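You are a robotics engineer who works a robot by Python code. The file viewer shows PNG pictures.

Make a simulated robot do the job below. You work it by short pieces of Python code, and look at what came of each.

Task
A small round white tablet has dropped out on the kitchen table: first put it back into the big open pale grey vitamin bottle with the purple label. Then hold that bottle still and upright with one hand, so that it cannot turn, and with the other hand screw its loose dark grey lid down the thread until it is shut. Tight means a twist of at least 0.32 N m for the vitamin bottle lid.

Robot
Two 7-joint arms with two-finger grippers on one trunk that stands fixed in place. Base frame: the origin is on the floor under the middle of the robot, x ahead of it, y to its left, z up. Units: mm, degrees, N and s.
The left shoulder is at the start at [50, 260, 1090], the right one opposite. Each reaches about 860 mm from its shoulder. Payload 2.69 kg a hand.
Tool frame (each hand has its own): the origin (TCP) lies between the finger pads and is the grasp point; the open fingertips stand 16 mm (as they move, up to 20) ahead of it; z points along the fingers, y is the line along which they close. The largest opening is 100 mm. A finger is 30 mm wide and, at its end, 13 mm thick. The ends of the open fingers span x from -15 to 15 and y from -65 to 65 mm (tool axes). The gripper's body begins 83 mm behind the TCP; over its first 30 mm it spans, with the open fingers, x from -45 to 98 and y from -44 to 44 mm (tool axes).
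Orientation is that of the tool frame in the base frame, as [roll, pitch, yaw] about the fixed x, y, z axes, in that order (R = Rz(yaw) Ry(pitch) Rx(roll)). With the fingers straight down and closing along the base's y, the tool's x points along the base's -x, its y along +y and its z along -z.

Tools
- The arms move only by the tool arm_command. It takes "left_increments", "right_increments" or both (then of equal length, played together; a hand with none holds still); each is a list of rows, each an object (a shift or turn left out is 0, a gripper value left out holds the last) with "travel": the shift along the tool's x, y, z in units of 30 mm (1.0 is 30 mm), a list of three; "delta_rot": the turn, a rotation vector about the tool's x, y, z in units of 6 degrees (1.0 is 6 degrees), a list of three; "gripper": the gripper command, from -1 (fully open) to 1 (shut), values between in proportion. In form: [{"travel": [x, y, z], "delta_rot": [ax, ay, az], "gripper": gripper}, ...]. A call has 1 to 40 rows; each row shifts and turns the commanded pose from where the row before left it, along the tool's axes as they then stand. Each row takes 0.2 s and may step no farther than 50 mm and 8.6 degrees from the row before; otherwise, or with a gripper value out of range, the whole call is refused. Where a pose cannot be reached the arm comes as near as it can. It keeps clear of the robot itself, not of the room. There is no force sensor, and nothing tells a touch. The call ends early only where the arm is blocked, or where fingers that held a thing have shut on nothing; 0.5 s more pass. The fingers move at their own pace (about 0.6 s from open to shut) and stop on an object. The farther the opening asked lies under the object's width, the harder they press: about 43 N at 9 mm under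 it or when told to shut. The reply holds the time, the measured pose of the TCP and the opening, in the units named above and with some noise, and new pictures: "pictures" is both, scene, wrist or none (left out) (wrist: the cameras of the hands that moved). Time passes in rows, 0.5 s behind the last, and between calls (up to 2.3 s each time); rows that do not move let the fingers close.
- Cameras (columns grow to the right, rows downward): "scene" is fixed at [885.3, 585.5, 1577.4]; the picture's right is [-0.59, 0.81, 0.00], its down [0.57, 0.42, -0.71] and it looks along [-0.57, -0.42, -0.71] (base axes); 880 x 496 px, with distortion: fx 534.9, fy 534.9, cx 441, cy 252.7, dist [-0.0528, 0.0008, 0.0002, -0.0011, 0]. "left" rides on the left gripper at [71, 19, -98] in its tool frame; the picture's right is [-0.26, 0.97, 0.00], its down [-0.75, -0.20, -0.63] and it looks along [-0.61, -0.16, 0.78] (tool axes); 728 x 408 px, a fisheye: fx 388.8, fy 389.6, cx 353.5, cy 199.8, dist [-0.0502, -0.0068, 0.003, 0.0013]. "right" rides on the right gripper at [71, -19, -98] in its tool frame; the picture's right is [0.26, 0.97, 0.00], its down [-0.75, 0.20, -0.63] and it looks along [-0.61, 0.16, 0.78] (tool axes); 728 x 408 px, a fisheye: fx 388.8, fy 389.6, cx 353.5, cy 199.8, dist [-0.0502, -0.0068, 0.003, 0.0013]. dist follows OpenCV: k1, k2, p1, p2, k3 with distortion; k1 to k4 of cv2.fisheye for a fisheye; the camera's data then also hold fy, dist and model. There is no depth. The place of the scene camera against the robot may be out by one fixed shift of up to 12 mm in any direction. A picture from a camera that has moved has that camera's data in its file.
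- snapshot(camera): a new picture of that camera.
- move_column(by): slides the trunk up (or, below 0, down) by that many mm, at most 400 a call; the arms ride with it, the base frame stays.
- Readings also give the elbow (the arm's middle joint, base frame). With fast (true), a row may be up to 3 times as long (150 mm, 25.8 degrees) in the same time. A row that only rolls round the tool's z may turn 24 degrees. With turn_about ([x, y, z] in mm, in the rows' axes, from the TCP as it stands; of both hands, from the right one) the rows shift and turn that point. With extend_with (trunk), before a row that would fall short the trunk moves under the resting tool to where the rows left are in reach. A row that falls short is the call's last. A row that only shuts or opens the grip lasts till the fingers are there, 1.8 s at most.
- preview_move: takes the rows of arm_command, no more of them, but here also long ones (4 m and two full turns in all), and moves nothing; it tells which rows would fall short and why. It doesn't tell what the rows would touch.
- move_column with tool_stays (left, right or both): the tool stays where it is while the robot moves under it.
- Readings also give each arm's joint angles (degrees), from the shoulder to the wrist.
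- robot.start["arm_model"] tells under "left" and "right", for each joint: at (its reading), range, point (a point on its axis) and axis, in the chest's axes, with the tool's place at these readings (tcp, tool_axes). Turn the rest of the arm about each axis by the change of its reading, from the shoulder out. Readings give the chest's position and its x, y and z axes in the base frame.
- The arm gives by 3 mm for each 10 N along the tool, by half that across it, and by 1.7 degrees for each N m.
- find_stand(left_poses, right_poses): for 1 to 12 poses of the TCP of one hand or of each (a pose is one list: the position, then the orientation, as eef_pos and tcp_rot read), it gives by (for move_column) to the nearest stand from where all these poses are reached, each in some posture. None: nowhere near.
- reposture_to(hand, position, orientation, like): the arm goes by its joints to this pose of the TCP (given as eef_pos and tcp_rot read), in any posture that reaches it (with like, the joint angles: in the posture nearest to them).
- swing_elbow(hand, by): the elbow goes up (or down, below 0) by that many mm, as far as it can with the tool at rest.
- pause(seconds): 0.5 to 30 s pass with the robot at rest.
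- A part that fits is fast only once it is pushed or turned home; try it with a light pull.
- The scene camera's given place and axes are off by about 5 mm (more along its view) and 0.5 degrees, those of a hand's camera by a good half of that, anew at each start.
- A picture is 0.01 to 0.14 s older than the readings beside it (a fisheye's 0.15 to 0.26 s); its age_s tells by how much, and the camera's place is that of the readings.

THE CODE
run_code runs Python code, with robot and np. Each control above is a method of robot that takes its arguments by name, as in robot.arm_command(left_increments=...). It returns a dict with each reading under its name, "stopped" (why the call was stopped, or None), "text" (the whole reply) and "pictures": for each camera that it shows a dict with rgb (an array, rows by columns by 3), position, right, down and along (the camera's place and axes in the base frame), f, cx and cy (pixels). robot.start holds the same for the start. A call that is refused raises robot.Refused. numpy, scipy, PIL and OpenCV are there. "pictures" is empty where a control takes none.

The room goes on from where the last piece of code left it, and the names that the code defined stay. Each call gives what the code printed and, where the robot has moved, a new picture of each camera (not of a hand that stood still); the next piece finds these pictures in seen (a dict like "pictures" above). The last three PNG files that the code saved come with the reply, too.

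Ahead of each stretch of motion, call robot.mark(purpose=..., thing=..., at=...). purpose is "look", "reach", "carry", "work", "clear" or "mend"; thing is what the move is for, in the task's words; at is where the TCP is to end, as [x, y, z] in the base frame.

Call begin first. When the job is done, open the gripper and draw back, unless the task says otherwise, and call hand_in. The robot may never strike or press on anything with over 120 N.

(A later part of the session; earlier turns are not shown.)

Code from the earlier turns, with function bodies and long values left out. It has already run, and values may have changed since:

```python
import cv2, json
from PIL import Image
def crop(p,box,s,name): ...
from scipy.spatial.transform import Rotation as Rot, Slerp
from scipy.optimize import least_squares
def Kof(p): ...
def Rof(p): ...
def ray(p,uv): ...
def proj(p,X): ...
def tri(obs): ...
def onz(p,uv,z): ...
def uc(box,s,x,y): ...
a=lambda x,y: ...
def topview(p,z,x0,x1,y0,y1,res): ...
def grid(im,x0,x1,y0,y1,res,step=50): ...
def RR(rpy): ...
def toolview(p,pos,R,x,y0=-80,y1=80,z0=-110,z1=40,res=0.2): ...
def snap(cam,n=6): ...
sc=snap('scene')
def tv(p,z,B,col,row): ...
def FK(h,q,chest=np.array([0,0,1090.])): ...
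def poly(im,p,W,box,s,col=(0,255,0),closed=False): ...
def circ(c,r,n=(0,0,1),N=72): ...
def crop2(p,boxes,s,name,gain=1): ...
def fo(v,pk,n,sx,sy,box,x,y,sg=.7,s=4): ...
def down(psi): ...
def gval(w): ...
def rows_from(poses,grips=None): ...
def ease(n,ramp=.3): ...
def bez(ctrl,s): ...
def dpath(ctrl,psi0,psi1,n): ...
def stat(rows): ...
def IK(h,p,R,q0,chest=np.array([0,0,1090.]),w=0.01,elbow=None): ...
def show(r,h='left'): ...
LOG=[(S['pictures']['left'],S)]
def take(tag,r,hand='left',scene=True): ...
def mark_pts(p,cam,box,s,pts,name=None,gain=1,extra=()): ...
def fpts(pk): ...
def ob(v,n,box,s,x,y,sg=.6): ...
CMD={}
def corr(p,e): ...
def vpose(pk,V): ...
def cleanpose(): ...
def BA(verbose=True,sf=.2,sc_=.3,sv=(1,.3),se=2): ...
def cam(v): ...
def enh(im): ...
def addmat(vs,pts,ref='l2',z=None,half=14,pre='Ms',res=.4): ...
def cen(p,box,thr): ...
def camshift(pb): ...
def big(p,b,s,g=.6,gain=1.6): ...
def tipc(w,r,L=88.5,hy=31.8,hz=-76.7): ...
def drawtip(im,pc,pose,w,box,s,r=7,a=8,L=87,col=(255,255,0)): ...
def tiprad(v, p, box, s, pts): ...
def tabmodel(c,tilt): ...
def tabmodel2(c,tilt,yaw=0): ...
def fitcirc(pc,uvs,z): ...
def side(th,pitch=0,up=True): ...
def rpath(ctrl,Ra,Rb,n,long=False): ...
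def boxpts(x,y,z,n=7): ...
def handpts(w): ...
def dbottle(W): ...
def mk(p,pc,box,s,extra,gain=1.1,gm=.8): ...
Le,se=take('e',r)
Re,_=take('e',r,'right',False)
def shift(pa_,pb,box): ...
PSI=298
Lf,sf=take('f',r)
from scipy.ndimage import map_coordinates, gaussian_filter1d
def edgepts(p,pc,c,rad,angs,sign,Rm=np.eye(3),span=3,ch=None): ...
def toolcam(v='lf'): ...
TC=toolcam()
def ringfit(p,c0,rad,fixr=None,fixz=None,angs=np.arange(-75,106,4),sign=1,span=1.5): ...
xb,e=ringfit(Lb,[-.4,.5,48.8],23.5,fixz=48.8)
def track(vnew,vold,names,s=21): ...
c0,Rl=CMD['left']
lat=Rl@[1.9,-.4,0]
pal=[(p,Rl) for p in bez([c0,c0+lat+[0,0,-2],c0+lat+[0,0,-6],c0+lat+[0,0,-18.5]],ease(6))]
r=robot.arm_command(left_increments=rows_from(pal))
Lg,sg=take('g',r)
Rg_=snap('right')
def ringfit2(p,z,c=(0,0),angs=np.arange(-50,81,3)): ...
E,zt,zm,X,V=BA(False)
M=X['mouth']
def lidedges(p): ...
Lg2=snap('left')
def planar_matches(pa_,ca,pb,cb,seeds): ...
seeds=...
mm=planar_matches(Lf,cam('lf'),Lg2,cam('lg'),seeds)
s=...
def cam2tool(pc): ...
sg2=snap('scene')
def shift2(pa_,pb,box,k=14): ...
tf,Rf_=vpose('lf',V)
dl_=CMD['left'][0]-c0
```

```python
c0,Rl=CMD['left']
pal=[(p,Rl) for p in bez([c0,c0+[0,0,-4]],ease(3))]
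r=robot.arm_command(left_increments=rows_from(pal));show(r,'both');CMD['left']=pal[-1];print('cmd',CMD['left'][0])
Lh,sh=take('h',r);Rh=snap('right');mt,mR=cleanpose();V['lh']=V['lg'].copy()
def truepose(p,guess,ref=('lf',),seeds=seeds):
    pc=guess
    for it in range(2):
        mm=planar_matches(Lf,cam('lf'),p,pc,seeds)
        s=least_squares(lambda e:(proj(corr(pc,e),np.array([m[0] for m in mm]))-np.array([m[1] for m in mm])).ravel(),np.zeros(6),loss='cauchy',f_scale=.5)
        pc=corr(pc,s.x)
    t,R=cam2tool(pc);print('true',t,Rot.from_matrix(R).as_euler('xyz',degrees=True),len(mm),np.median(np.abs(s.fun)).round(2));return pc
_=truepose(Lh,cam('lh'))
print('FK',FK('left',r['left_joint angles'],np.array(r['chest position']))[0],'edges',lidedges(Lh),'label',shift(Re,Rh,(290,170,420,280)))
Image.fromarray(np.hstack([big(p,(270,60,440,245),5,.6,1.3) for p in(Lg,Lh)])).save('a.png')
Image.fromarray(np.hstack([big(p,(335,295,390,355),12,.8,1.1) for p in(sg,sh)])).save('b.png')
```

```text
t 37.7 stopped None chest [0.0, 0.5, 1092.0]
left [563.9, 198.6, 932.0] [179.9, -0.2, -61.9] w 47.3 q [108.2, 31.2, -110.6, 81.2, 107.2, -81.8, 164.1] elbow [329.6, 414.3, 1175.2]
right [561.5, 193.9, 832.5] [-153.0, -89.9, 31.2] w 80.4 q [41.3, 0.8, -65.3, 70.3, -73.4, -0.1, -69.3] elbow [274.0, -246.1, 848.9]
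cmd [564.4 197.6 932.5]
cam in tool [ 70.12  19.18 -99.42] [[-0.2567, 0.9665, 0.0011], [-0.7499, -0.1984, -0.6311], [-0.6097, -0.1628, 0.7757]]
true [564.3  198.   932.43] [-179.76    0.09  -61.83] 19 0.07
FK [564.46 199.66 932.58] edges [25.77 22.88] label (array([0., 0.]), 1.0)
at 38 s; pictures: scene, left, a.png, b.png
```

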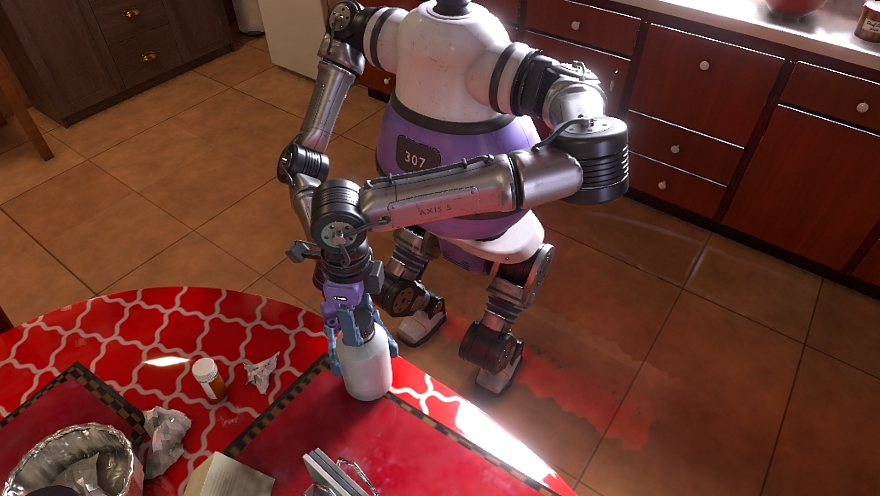

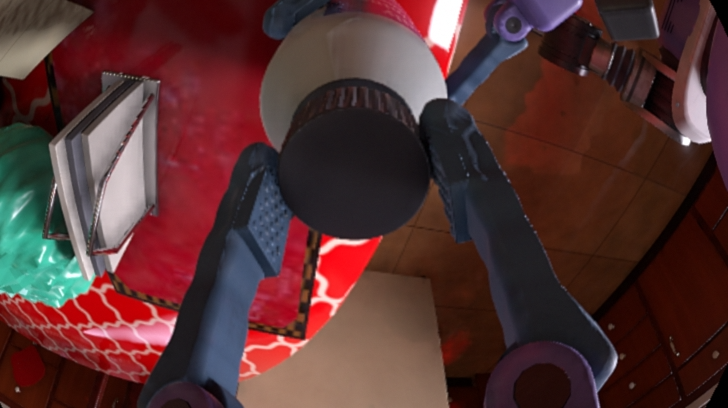

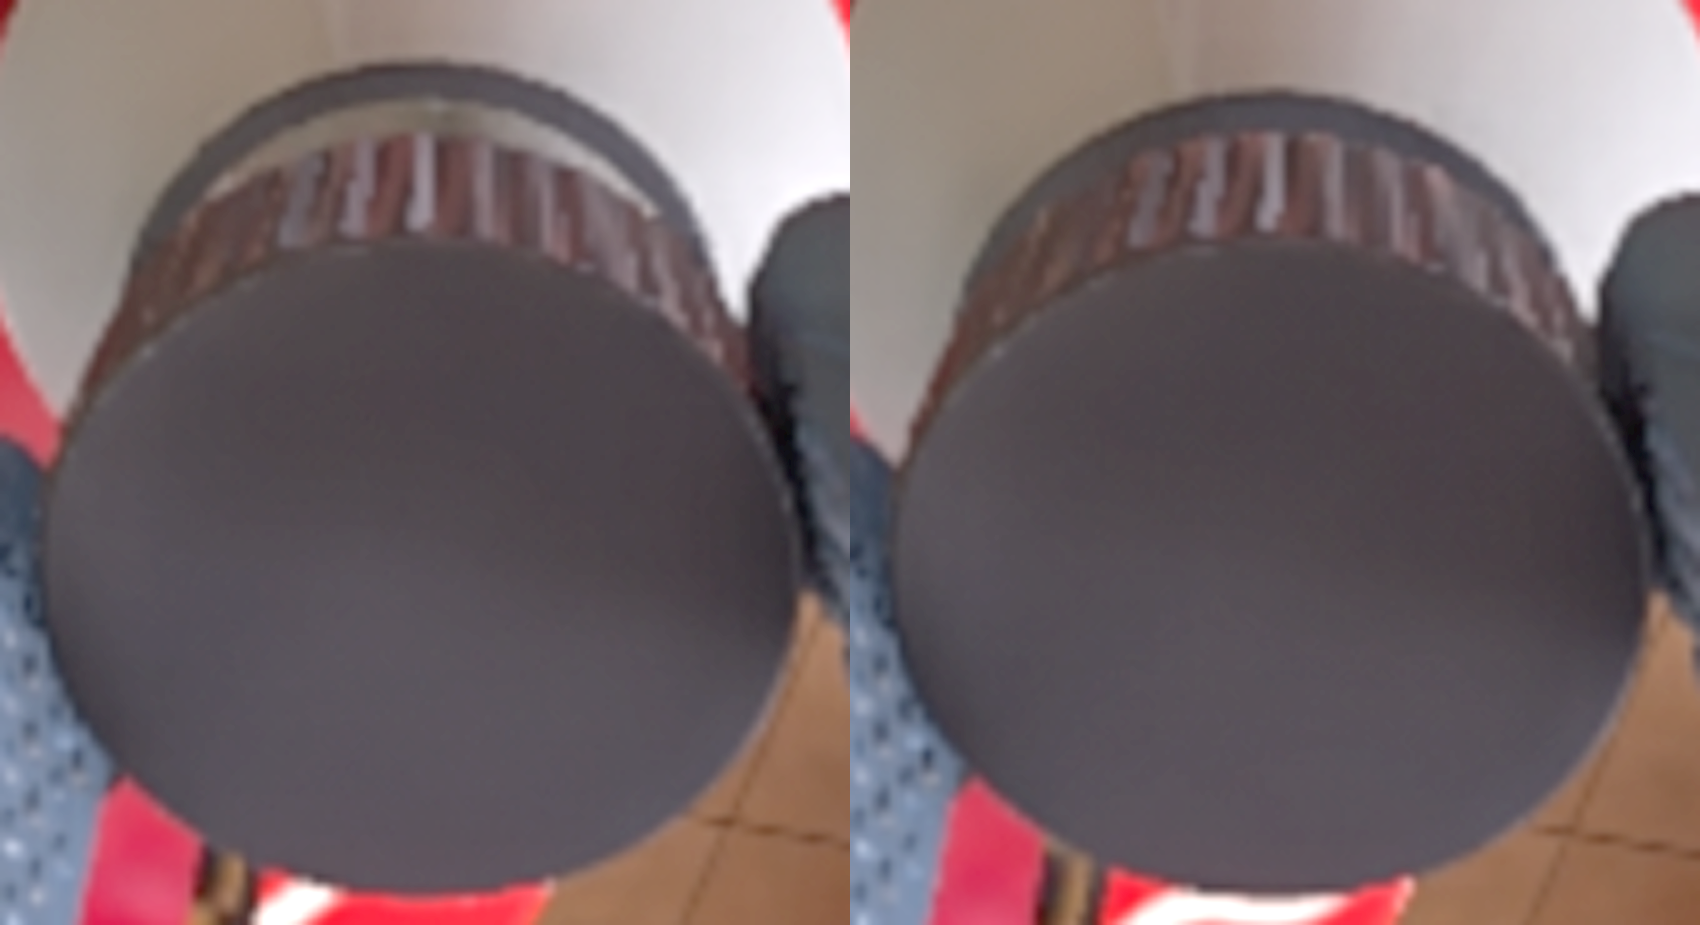

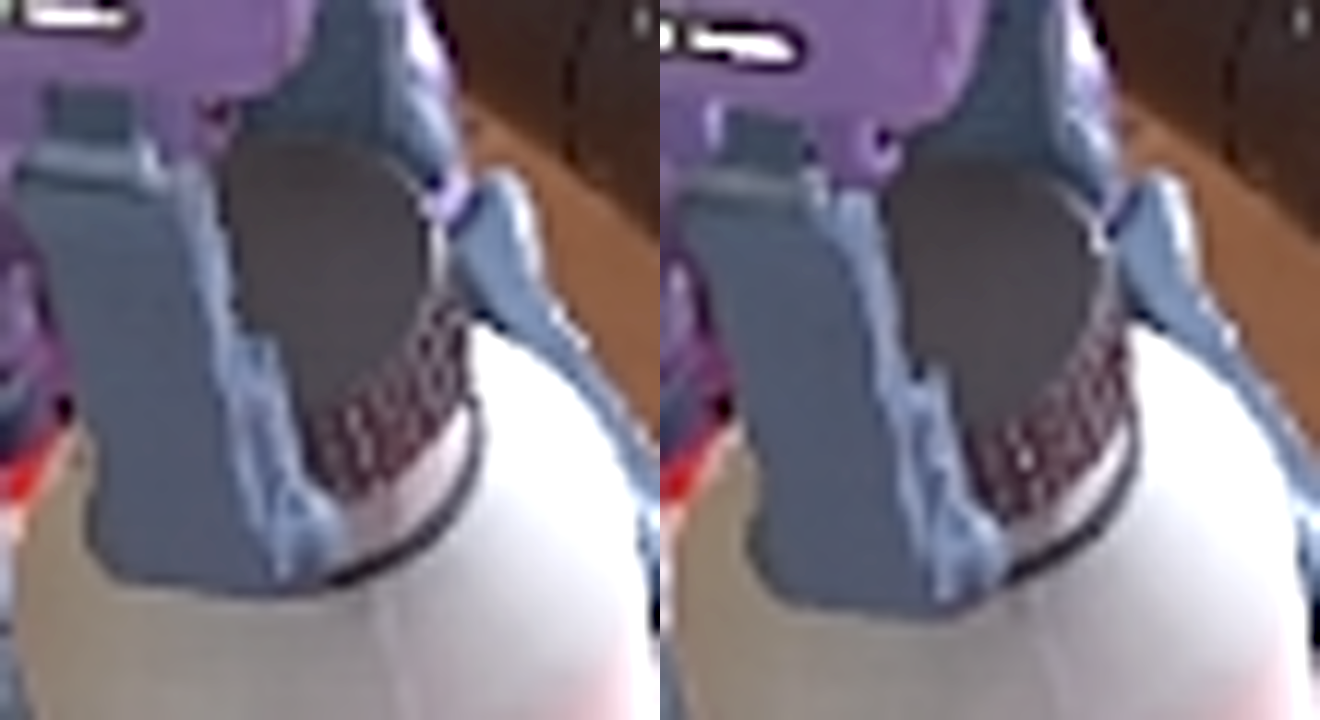

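```python
c0,Rl=CMD['left']
pal=[(p,Rl) for p in bez([c0,c0+[0,0,-3]],ease(2))]
r=robot.arm_command(left_increments=rows_from(pal));show(r,'both');CMD['left']=pal[-1];print('cmd',CMD['left'][0])
Li,si=take('i',r);Ri=snap('right');mt,mR=cleanpose();V['li']=V['lf'].copy()
_=truepose(Li,cam('li'))
print('FK',FK('left',r['left_joint angles'],np.array(r['chest position']))[0],'edges',lidedges(Li),'label',shift(Re,Ri,(290,170,420,280)))
Image.fromarray(np.hstack([big(p,(270,60,440,245),5,.6,1.3) for p in(Lh,Li)])).save('a.png')
Image.fromarray(np.hstack([big(p,(335,295,390,355),12,.8,1.1) for p in(sh,si)])).save('b.png')
```

```text
t 38.3 stopped None chest [-0.3, 0.3, 1092.0]
left [563.7, 198.1, 931.8] [-179.7, -0.5, -62.0] w 47.3 q [108.2, 31.3, -110.5, 81.5, 107.0, -81.6, 164.4] elbow [328.9, 413.9, 1176.9]
right [561.7, 192.9, 831.8] [-116.6, -89.8, -5.2] w 80.4 q [41.1, 0.8, -65.1, 70.3, -73.5, 0.0, -69.4] elbow [274.1, -249.3, 846.7]
cmd [564.4 197.6 929.5]
cam in tool [ 71.33  18.83 -98.28] [[-0.2549, 0.967, -0.0005], [-0.75, -0.1981, -0.631], [-0.6103, -0.1605, 0.7758]]
true [563.72 197.78 931.04] [-179.59    0.01  -61.82] 18 0.06
FK [563.93 198.72 932.66] edges [25.8  22.77] label (array([0. , 0.5]), 1.0)
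at 38 s; pictures: scene, right, a.png, b.png
```

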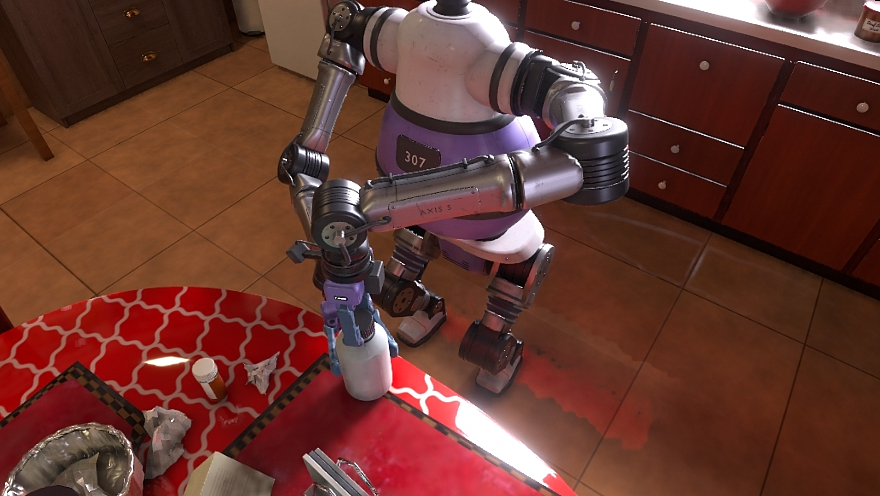

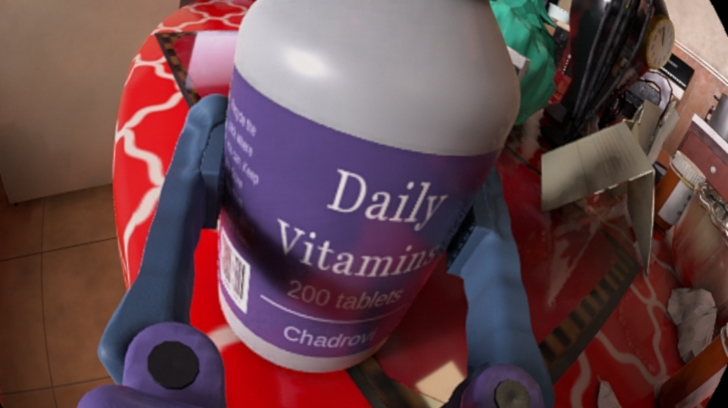

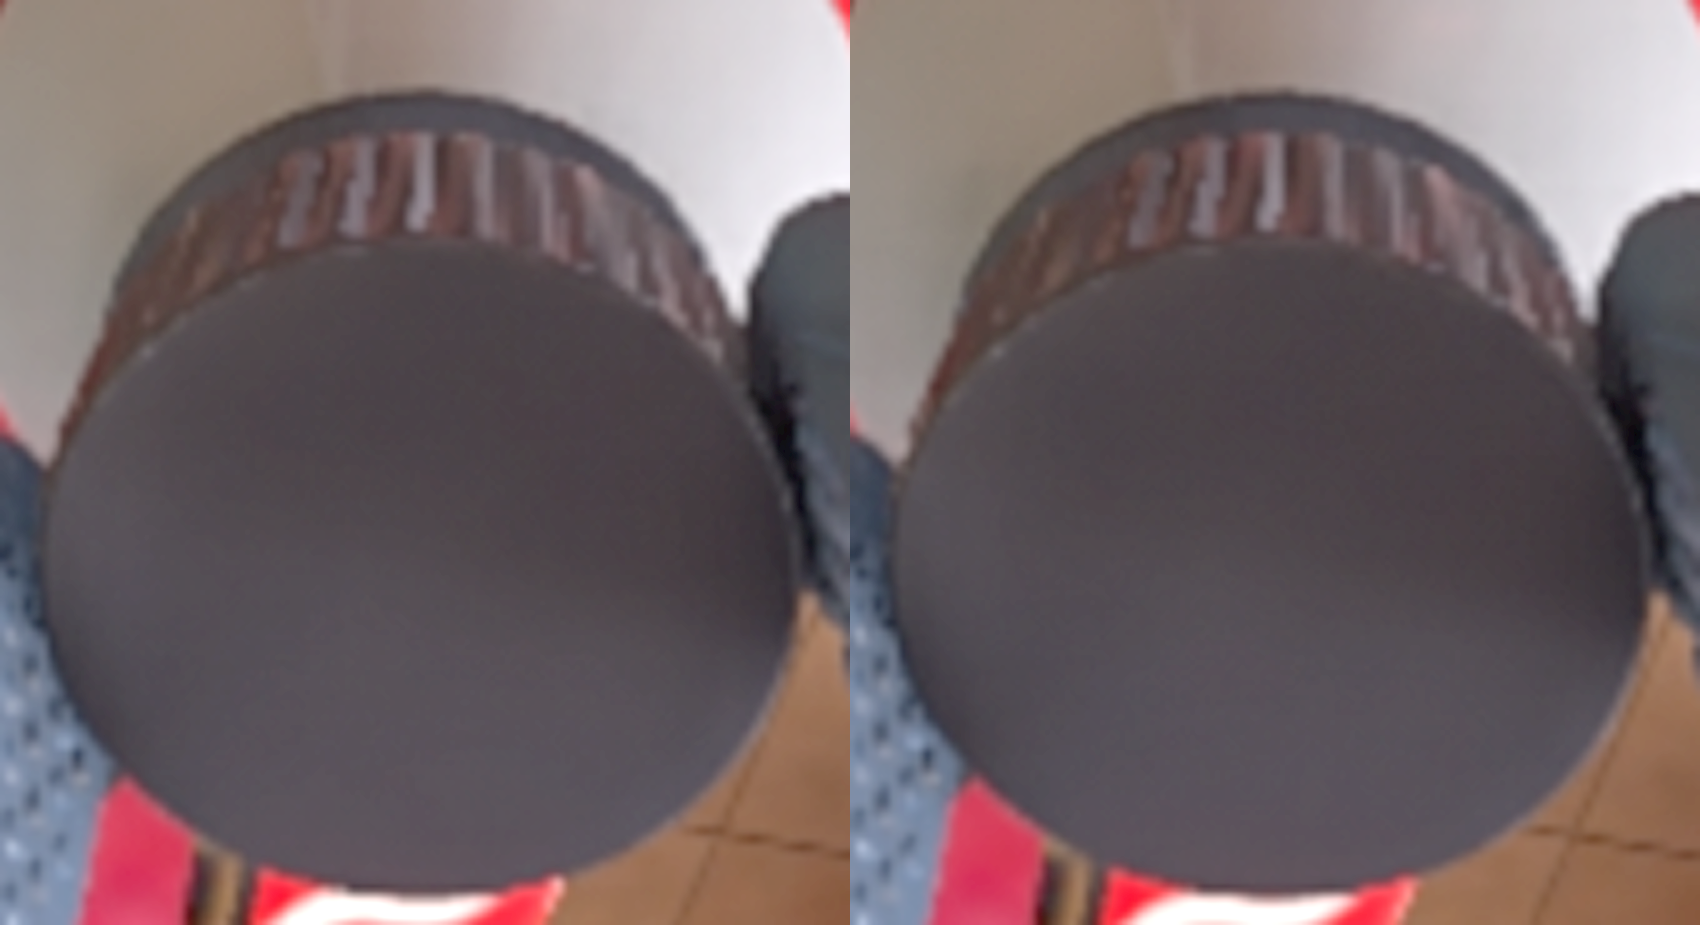

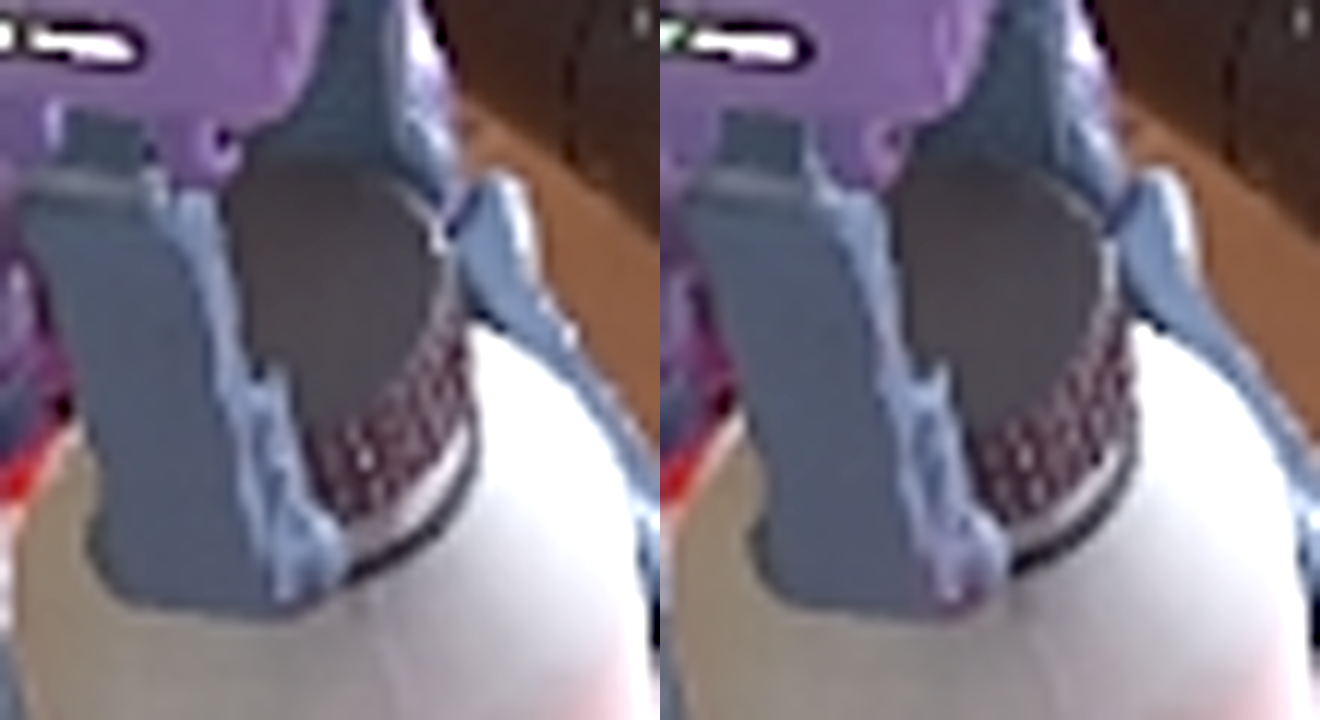

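```python
robot.mark(purpose='work',thing='dark grey lid',at=[564.1,197.8,928])
TURN=0;HIST=[]
def twist(deg,n,dz,dxy=(0,0),hold=0):
    global PSI,TURN,r
    c0,_=CMD['left'];s_=ease(n)
    pal=[(c0+np.r_[dxy,-dz]*u,down(PSI-deg*u)) for u in s_]
    r=robot.arm_command(left_increments=rows_from(pal)+[{}]*hold)
    PSI-=deg;TURN+=deg;CMD['left']=pal[-1]
    lag=(r['left_tcp_rot'][2]-PSI+180)%360-180
    Rr=RR(r['right_tcp_rot']);ry=np.degrees(np.arctan2(Rr[1,2],Rr[0,2]))
    pr=snap('right',2);lab=shift2(Re,pr,(290,170,420,280))
    print('turn',TURN,'lag',round(lag,2),'cmdz',CMD['left'][0][2].round(1),'pos',r['left_eef_pos'],r['left_tcp_rot'],'fk',FK('left',r['left_joint angles'],np.array(r['chest position']))[0],'w',r['left_grip_width'],'j7',r['left_joint angles'][6],'| R',r['right_eef_pos'],round(ry,2),r['right_grip_width'],'label',lab,r['stopped'],r['time'])
    HIST.append((TURN,lag,r));return lag
lag=twist(150,26,1.1,(-.3,.2))
Lj=snap('left');sj=snap('scene')
Image.fromarray(np.hstack([big(p,(270,60,440,245),5,.6,1.3) for p in(Li,Lj)])).save('a.png')
Image.fromarray(np.hstack([big(p,(335,295,390,355),12,.8,1.1) for p in(si,sj)])).save('b.png')
```

```text
turn 150 lag 0.2 cmdz 928.4 pos [565.5, 197.8, 930.6] [179.8, -0.1, 148.2] fk [564.37 199.46 930.87] w 47.3 j7 15.6 | R [561.7, 192.9, 831.7] 58.0 80.4 label (array([ 0.5, -0.2]), 1.0) None 43.7
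at 44 s; pictures: scene, right, left, a.png, b.png
```

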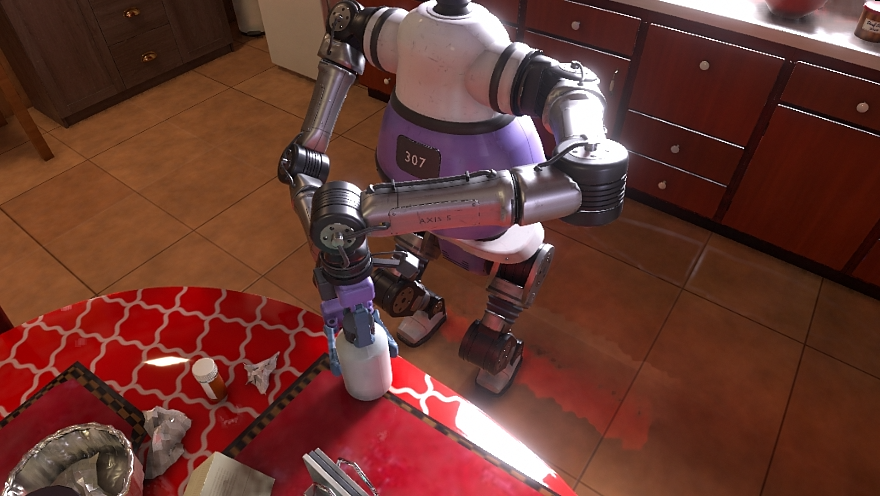

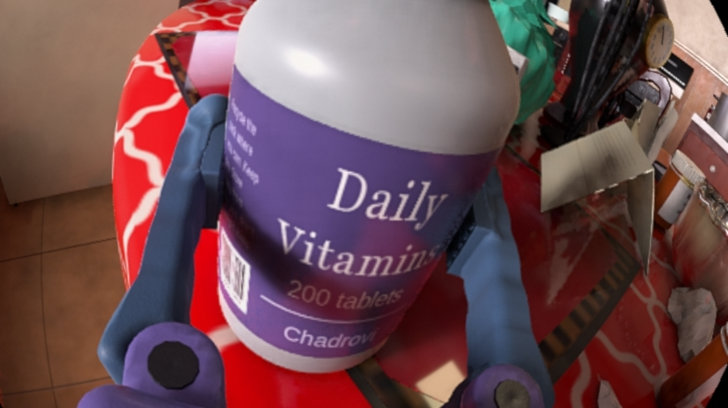

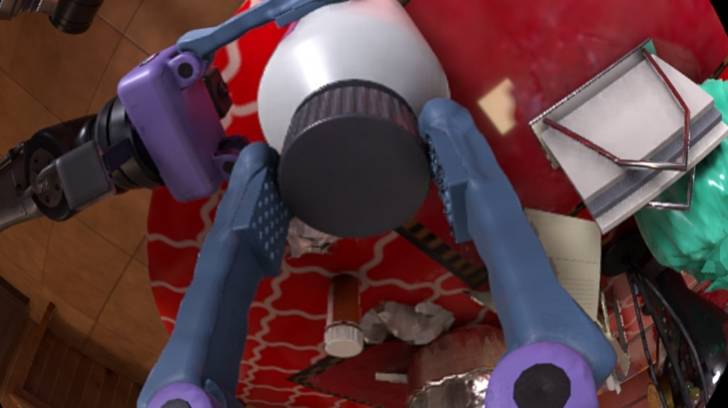

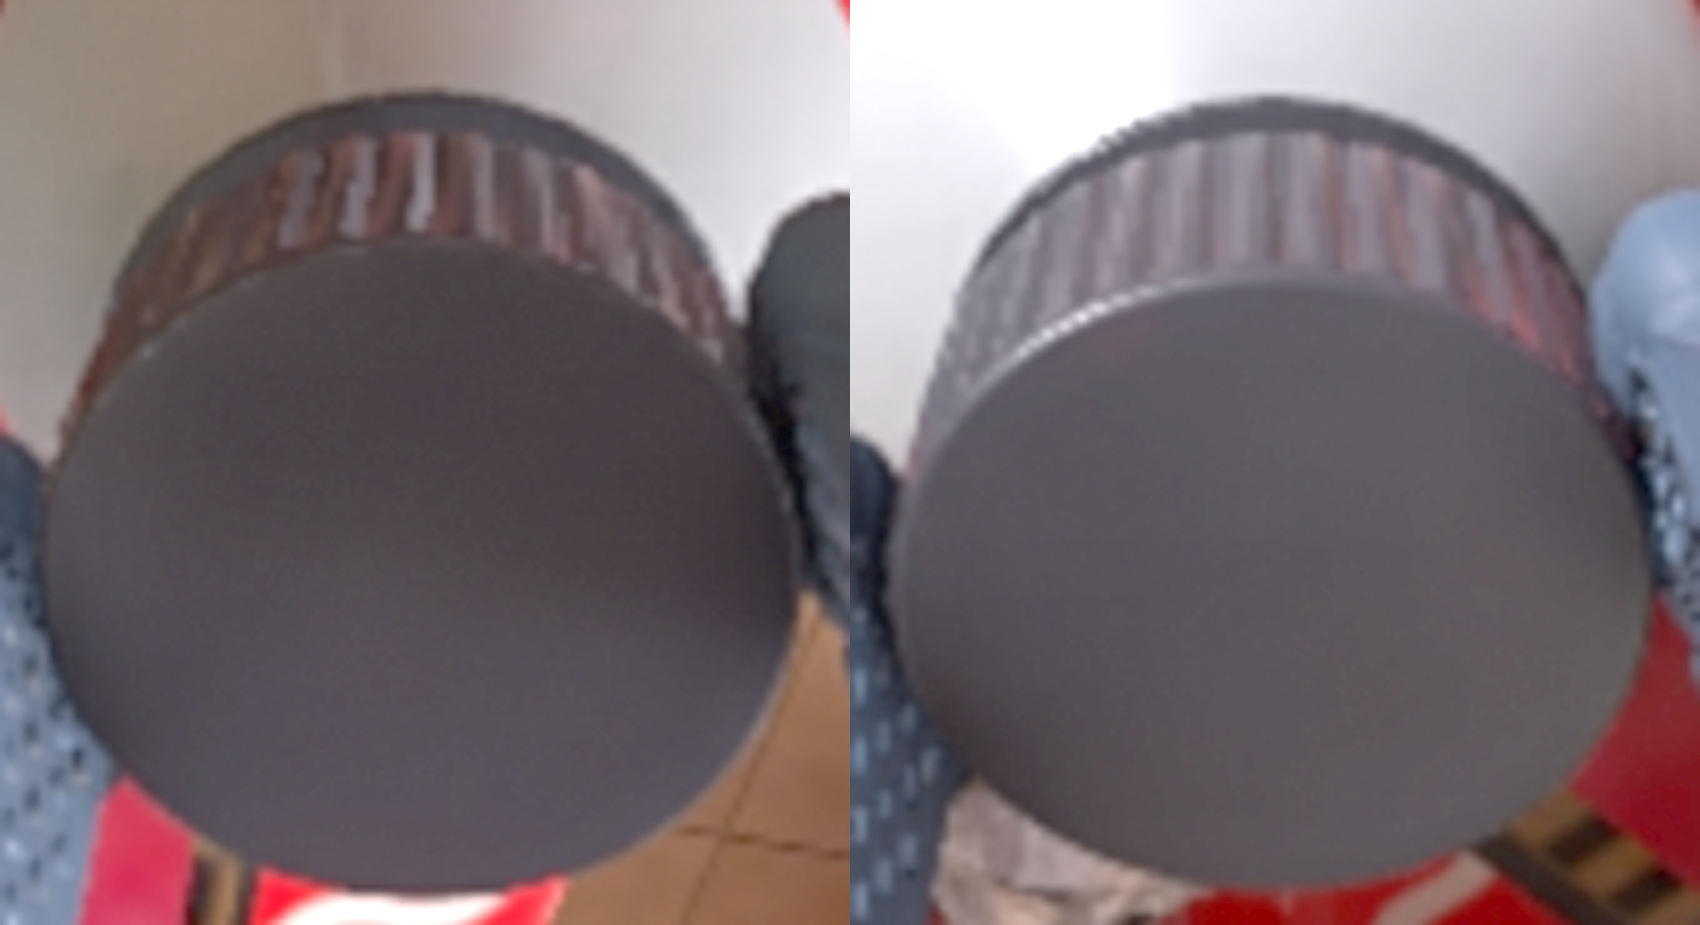

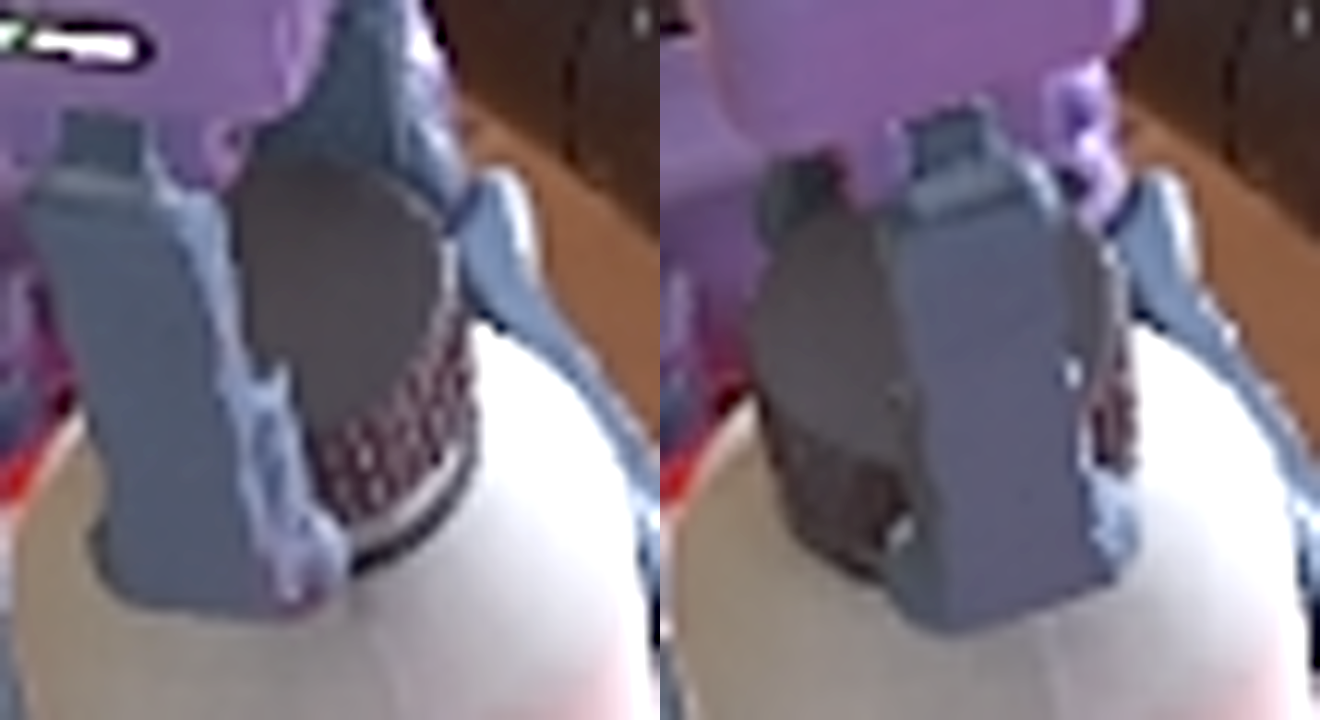

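```python
lag=twist(90,12,.8)
Lk=snap('left');sk=snap('scene')
Image.fromarray(np.hstack([mk(p,TC,(270,60,440,245),4,[circ([-.4,0,4.3],24)],1.3,.6) for p in(Le,Lj,Lk)])).save('a.png')
Image.fromarray(np.hstack([big(p,(335,295,390,355),12,.8,1.1) for p in(sj,sk)])).save('b.png')
print(lidedges(Lj),lidedges(Lk))
for p in(Lh,Li,Lj,Lk): print(ringfit(p,[0,0,29.5],23.76,fixz=29.5,angs=np.arange(-25,56,3),span=2), p['position'][2])
```

```text
turn 240 lag 0.1 cmdz 927.6 pos [564.7, 198.4, 929.7] [180.0, 0.0, 58.1] fk [564.84 198.81 929.36] w 47.3 j7 -74.2 | R [562.1, 192.6, 831.8] 58.1 80.4 label (array([ 0.6, -0.3]), 0.99) None 46.5
[25.27 25.83] [25.2  25.83]
(array([ 1.35, -0.03, 29.5 , 23.23]), 0.037) 1031.7
(array([ 0.91,  0.09, 29.5 , 23.57]), 0.062) 1030.6000000000001
(array([ 0.62,  0.06, 29.5 , 23.54]), 0.069) 1028.3
(array([-0.37, -0.24, 29.5 , 24.13]), 0.045) 1027.7
at 46 s; pictures: scene, right, left, b.png
```

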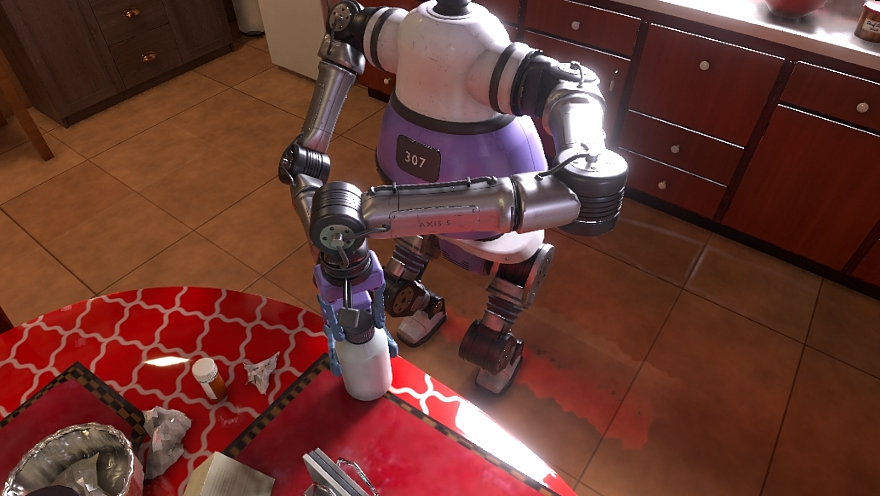

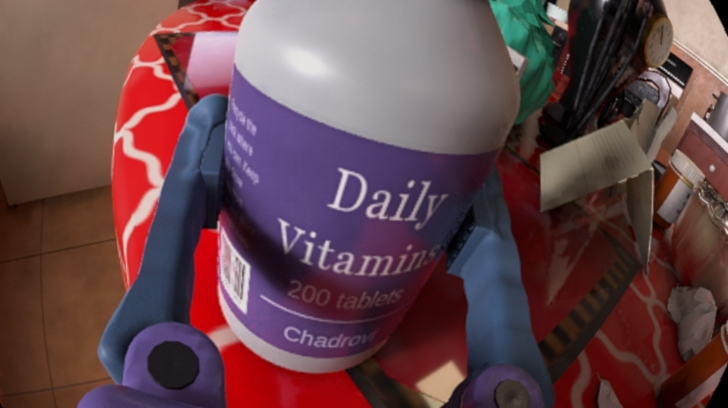

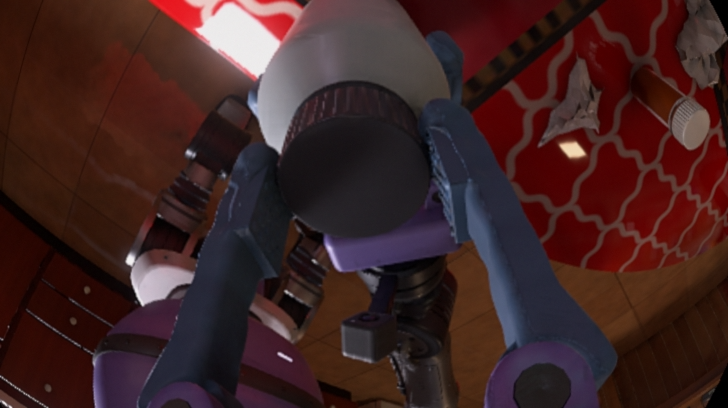

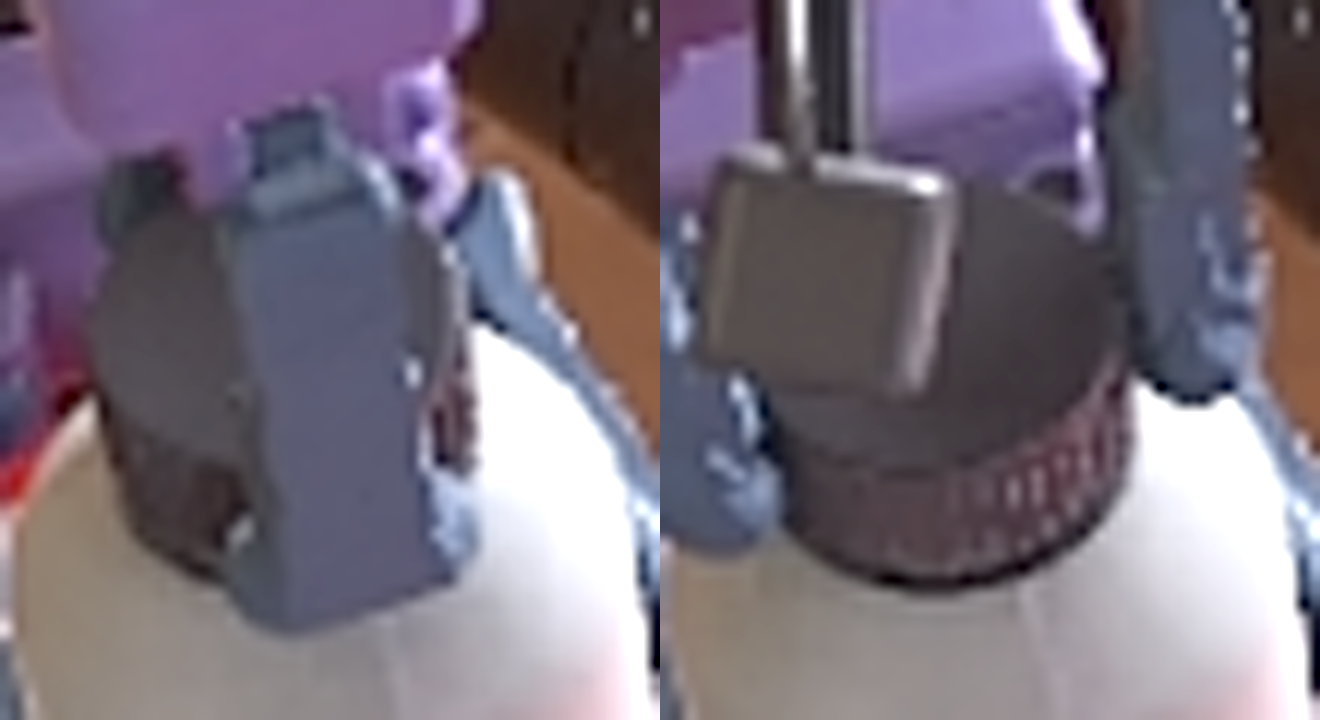

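```python
RIB=[(240,Lk)]
while r['left_joint angles'][6]>-158:
    lag=twist(10,2,.08);RIB.append((TURN,snap('left',4)))
    if lag>.42 or r['stopped']: break
def unroll(p):
    a=np.radians(np.arange(-35,65,.1));z=np.arange(2,34,.3);A,Z=np.meshgrid(a,z)
    uv=proj(TC,np.c_[24*np.cos(A).ravel()-.5,24*np.sin(A).ravel(),Z.ravel()]).astype(np.float32)
    im=cv2.remap(p['rgb'],uv[:,0].reshape(A.shape),uv[:,1].reshape(A.shape),cv2.INTER_CUBIC);return np.clip(im*2.8,0,255).astype(np.uint8)
Image.fromarray(np.vstack([unroll(p) for _,p in RIB])).save('a.png')
```

```text
turn 250 lag 0.4 cmdz 927.5 pos [563.6, 198.0, 928.1] [179.9, -0.2, 48.4] fk [564.14 198.48 929.52] w 47.3 j7 -83.7 | R [561.7, 192.4, 831.7] 57.8 80.4 label (array([ 0.6, -0.3]), 0.99) None 47.2
turn 260 lag -0.1 cmdz 927.4 pos [563.2, 198.0, 928.0] [180.0, -0.2, 37.9] fk [564.08 199.03 929.22] w 47.3 j7 -93.9 | R [561.4, 192.5, 831.7] 58.0 80.4 label (array([ 0.6, -0.3]), 0.99) None 48.1
turn 270 lag 0.1 cmdz 927.4 pos [563.3, 197.7, 927.9] [-179.9, -0.3, 28.1] fk [563.92 198.14 929.26] w 47.3 j7 -103.7 | R [560.3, 192.1, 833.1] 58.0 80.4 label (array([ 0.6, -0.3]), 0.99) None 48.9
turn 280 lag 0.1 cmdz 927.3 pos [563.5, 198.3, 927.8] [-179.9, -0.1, 18.1] fk [563.8  199.01 928.65] w 47.3 j7 -113.8 | R [560.4, 192.6, 833.0] 58.0 80.4 label (array([ 0.6, -0.3]), 0.99) None 49.5
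turn 290 lag 0.2 cmdz 927.2 pos [563.5, 198.0, 927.7] [180.0, -0.3, 8.2] fk [563.23 198.55 928.16] w 47.3 j7 -123.8 | R [560.6, 192.4, 833.0] 57.9 80.4 label (array([ 0.6, -0.3]), 0.99) None 50.4
turn 300 lag 0.3 cmdz 927.1 pos [562.8, 199.2, 928.2] [180.0, -0.3, -1.7] fk [562.87 199.09 927.94] w 47.3 j7 -133.6 | R [560.9, 192.1, 831.9] 58.1 80.4 label (array([ 0.6, -0.3]), 0.99) None 51.0
turn 310 lag 0.4 cmdz 927.0 pos [565.0, 197.8, 929.6] [-180.0, -0.2, -11.6] fk [563.69 199.15 927.84] w 47.3 j7 -143.6 | R [561.0, 192.7, 833.0] 57.5 80.4 label (array([ 0.6, -0.3]), 0.99) None 51.8
turn 320 lag 1.1 cmdz 927.0 pos [564.7, 198.1, 929.4] [180.0, -0.2, -20.9] fk [563.28 199.54 927.04] w 47.3 j7 -153.0 | R [561.1, 192.7, 832.9] 57.3 80.4 label (array([ 0.7, -0.6]), 0.99) None 52.7
at 53 s; pictures: scene, right, left, a.png
```

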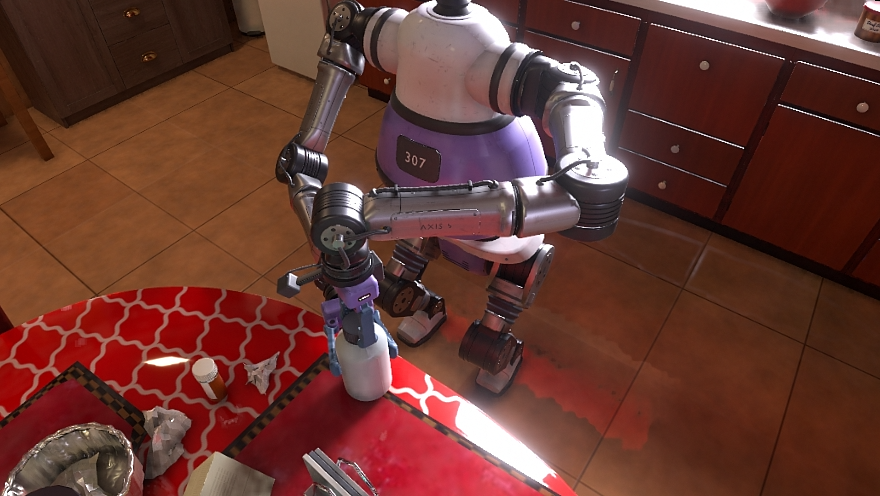

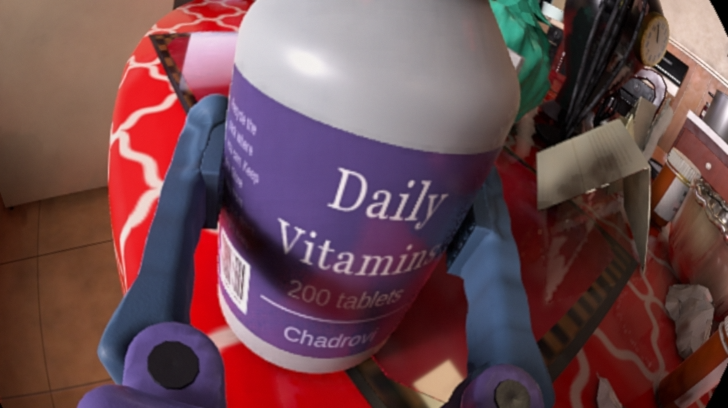

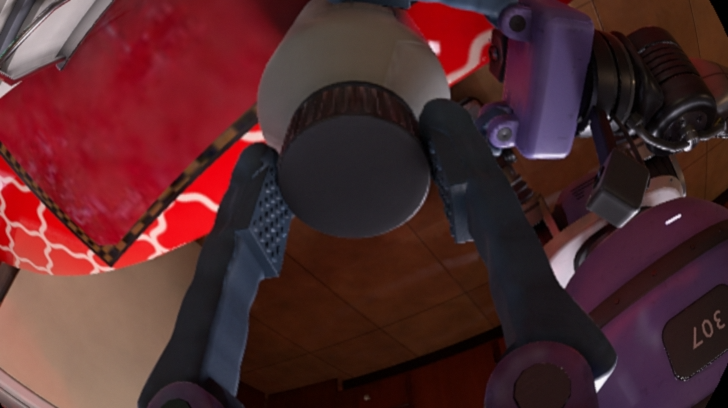

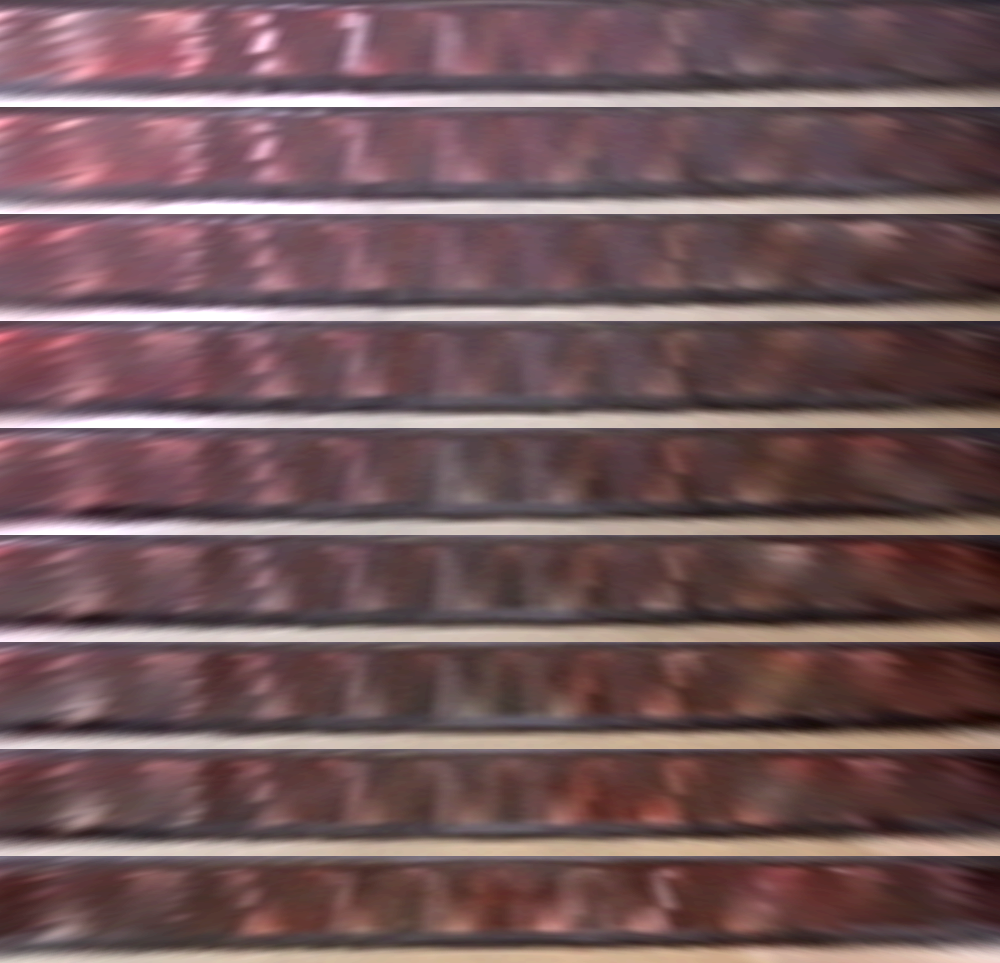

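```python
R320=snap('right')
lag=twist(3,2,.02,hold=2)
R323=snap('right');Lm=snap('left')
def relrot(pa_,pb):
    a=cv2.cvtColor(pa_['rgb'],cv2.COLOR_RGB2GRAY);b=cv2.cvtColor(pb['rgb'],cv2.COLOR_RGB2GRAY)
    m=np.zeros_like(a);m[10:130,560:700]=255;m[150:400,5:90]=255;m[20:90,130:200]=255
    pt=cv2.goodFeaturesToTrack(a,80,.003,8,mask=m);p2,st,_=cv2.calcOpticalFlowPyrLK(a,b,pt,None,winSize=(21,21));ok=st.ravel()==1
    d0=ray(cam('re'),pt[ok,0]);d1=ray(cam('re'),p2[ok,0])
    return np.median(np.degrees(np.arctan2(d0[:,1],d0[:,0])-np.arctan2(d1[:,1],d1[:,0])))
print('right hand yaw by picture',relrot(Ri,R320),relrot(Ri,R323))
Image.fromarray(np.vstack([unroll(p) for p in(RIB[-2][1],RIB[-1][1],Lm)])).save('a.png')
```

```text
turn 323 lag 1.0 cmdz 926.9 pos [564.5, 197.8, 929.4] [-180.0, -0.1, -24.0] fk [563.19 198.81 927.23] w 46.8 j7 -155.9 | R [560.9, 192.7, 832.9] 57.2 80.4 label (array([ 0.7, -0.7]), 0.99) None 53.6
right hand yaw by picture -0.9138770489052298 -1.0215323116814174
at 54 s; pictures: scene, right, left, a.png
```

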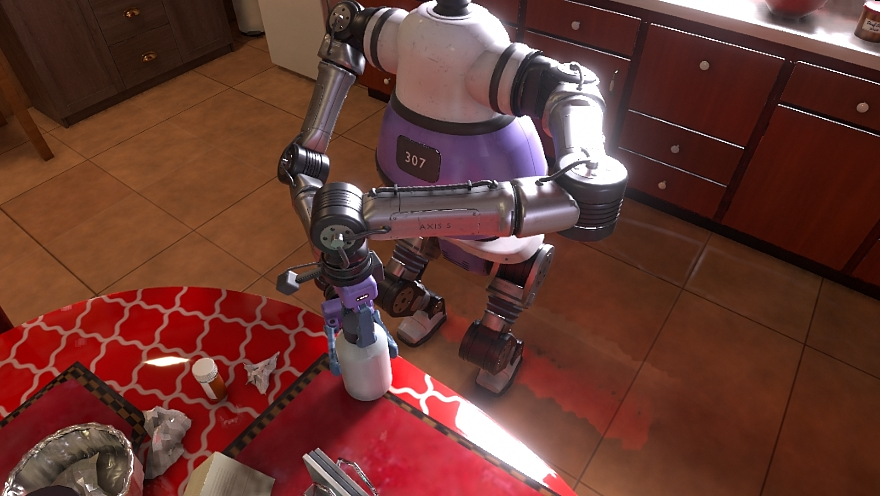

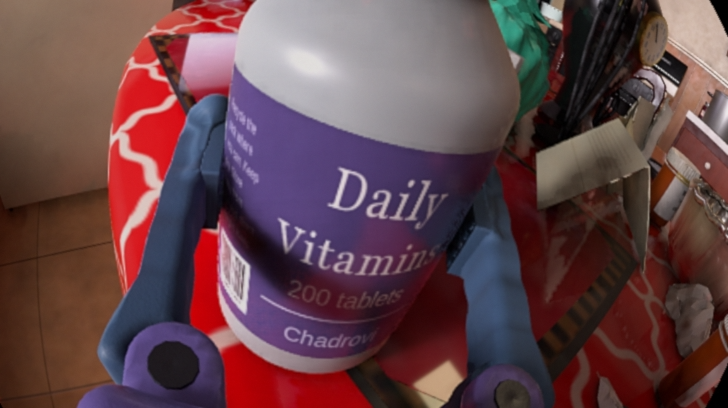

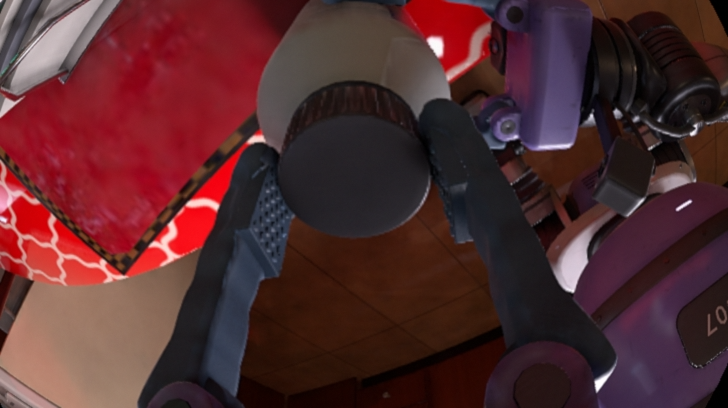

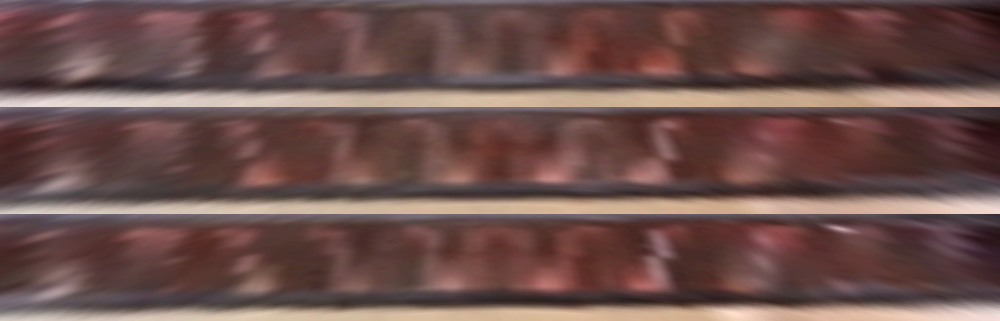

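```python
pl,Rl=CMD['left'];pr,Rr=CMD['right'];N=9
gl=pl+[-40,70,125];gr=pr+Rr@[25,0,-135]
pal=[(p,Rl) for p in bez([pl,pl+[0,0,55],pl+[0,0,100],gl],ease(N))]
par=[(p,Rr) for p in bez([pr,pr+Rr@[0,0,-90],gr],ease(N))]
rl=[{'gripper':gval(72)},{}]+rows_from(pal);rr_=[{},{'gripper':-1}]+rows_from(par)
print([round(dbottle(handpts(72)@R.T+p)) for p,R in pal])
pv=robot.preview_move(left_increments=rl,right_increments=rr_)['text'];print(pv);assert 'every row' in pv
robot.mark(purpose='clear',thing='vitamin bottle and its dark grey lid',at=gl.tolist())
r=robot.arm_command(left_increments=rl[:2],right_increments=rr_[:2]);show(r,'both')
assert r['left_grip_width']>65 and r['right_grip_width']>96
r=robot.arm_command(left_increments=rl[2:],right_increments=rr_[2:]);show(r,'both')
sz=snap('scene');Rz=snap('right');Lz=snap('left')
c_=np.array([563.9,198.5,0])
Image.fromarray(np.hstack([big(sc,(320,300,405,410),7,.8,1.1),big(sz,(320,300,405,410),7,.8,1.1),mk(sz,cam('s0'),(320,300,405,410),7,[circ(c_+[0,0,924.3],24),circ(c_+[0,0,904.8],24)])])).save('a.png')
Image.fromarray(np.vstack([cv2.resize(p['rgb'][280:496,0:600],None,fx=2,fy=2) for p in(sc,sz)])).save('b.png')
print('bottle base shift px',shift(sc,sz,(343,380,392,405)))
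```

```text
[12, 14, 15, 32, 52, 71, 86, 98, 106, 110]
every row is in reach
t 55.0 stopped None chest [-1.3, 0.5, 1089.8]
left [564.5, 197.6, 927.3] [-179.8, 0.0, -25.0] w 71.7 q [97.2, 33.0, -94.0, 81.3, 95.8, -90.9, -156.8] elbow [337.5, 421.4, 1125.6]
right [561.4, 194.1, 832.6] [-33.6, -89.7, -88.2] w 100.1 q [40.9, 0.7, -64.8, 70.5, -74.7, 0.1, -68.6] elbow [273.8, -246.6, 846.3]
t 57.3 stopped None chest [-1.3, 0.5, 1089.7]
left [526.7, 268.3, 1050.2] [-179.8, -0.1, -25.0] w 71.7 q [108.9, 43.0, -89.6, 85.7, 102.9, -104.1, -160.6] elbow [289.7, 470.2, 1174.2]
right [490.6, 79.5, 858.6] [-29.5, -89.9, -92.3] w 100.1 q [49.7, 28.0, -83.6, 102.7, -54.1, -16.9, -72.5] elbow [282.6, -398.0, 898.2]
bottle base shift px (array([-0.3, -0.3]), 1.0)
at 57 s; pictures: scene, right, left, a.png, b.png
```

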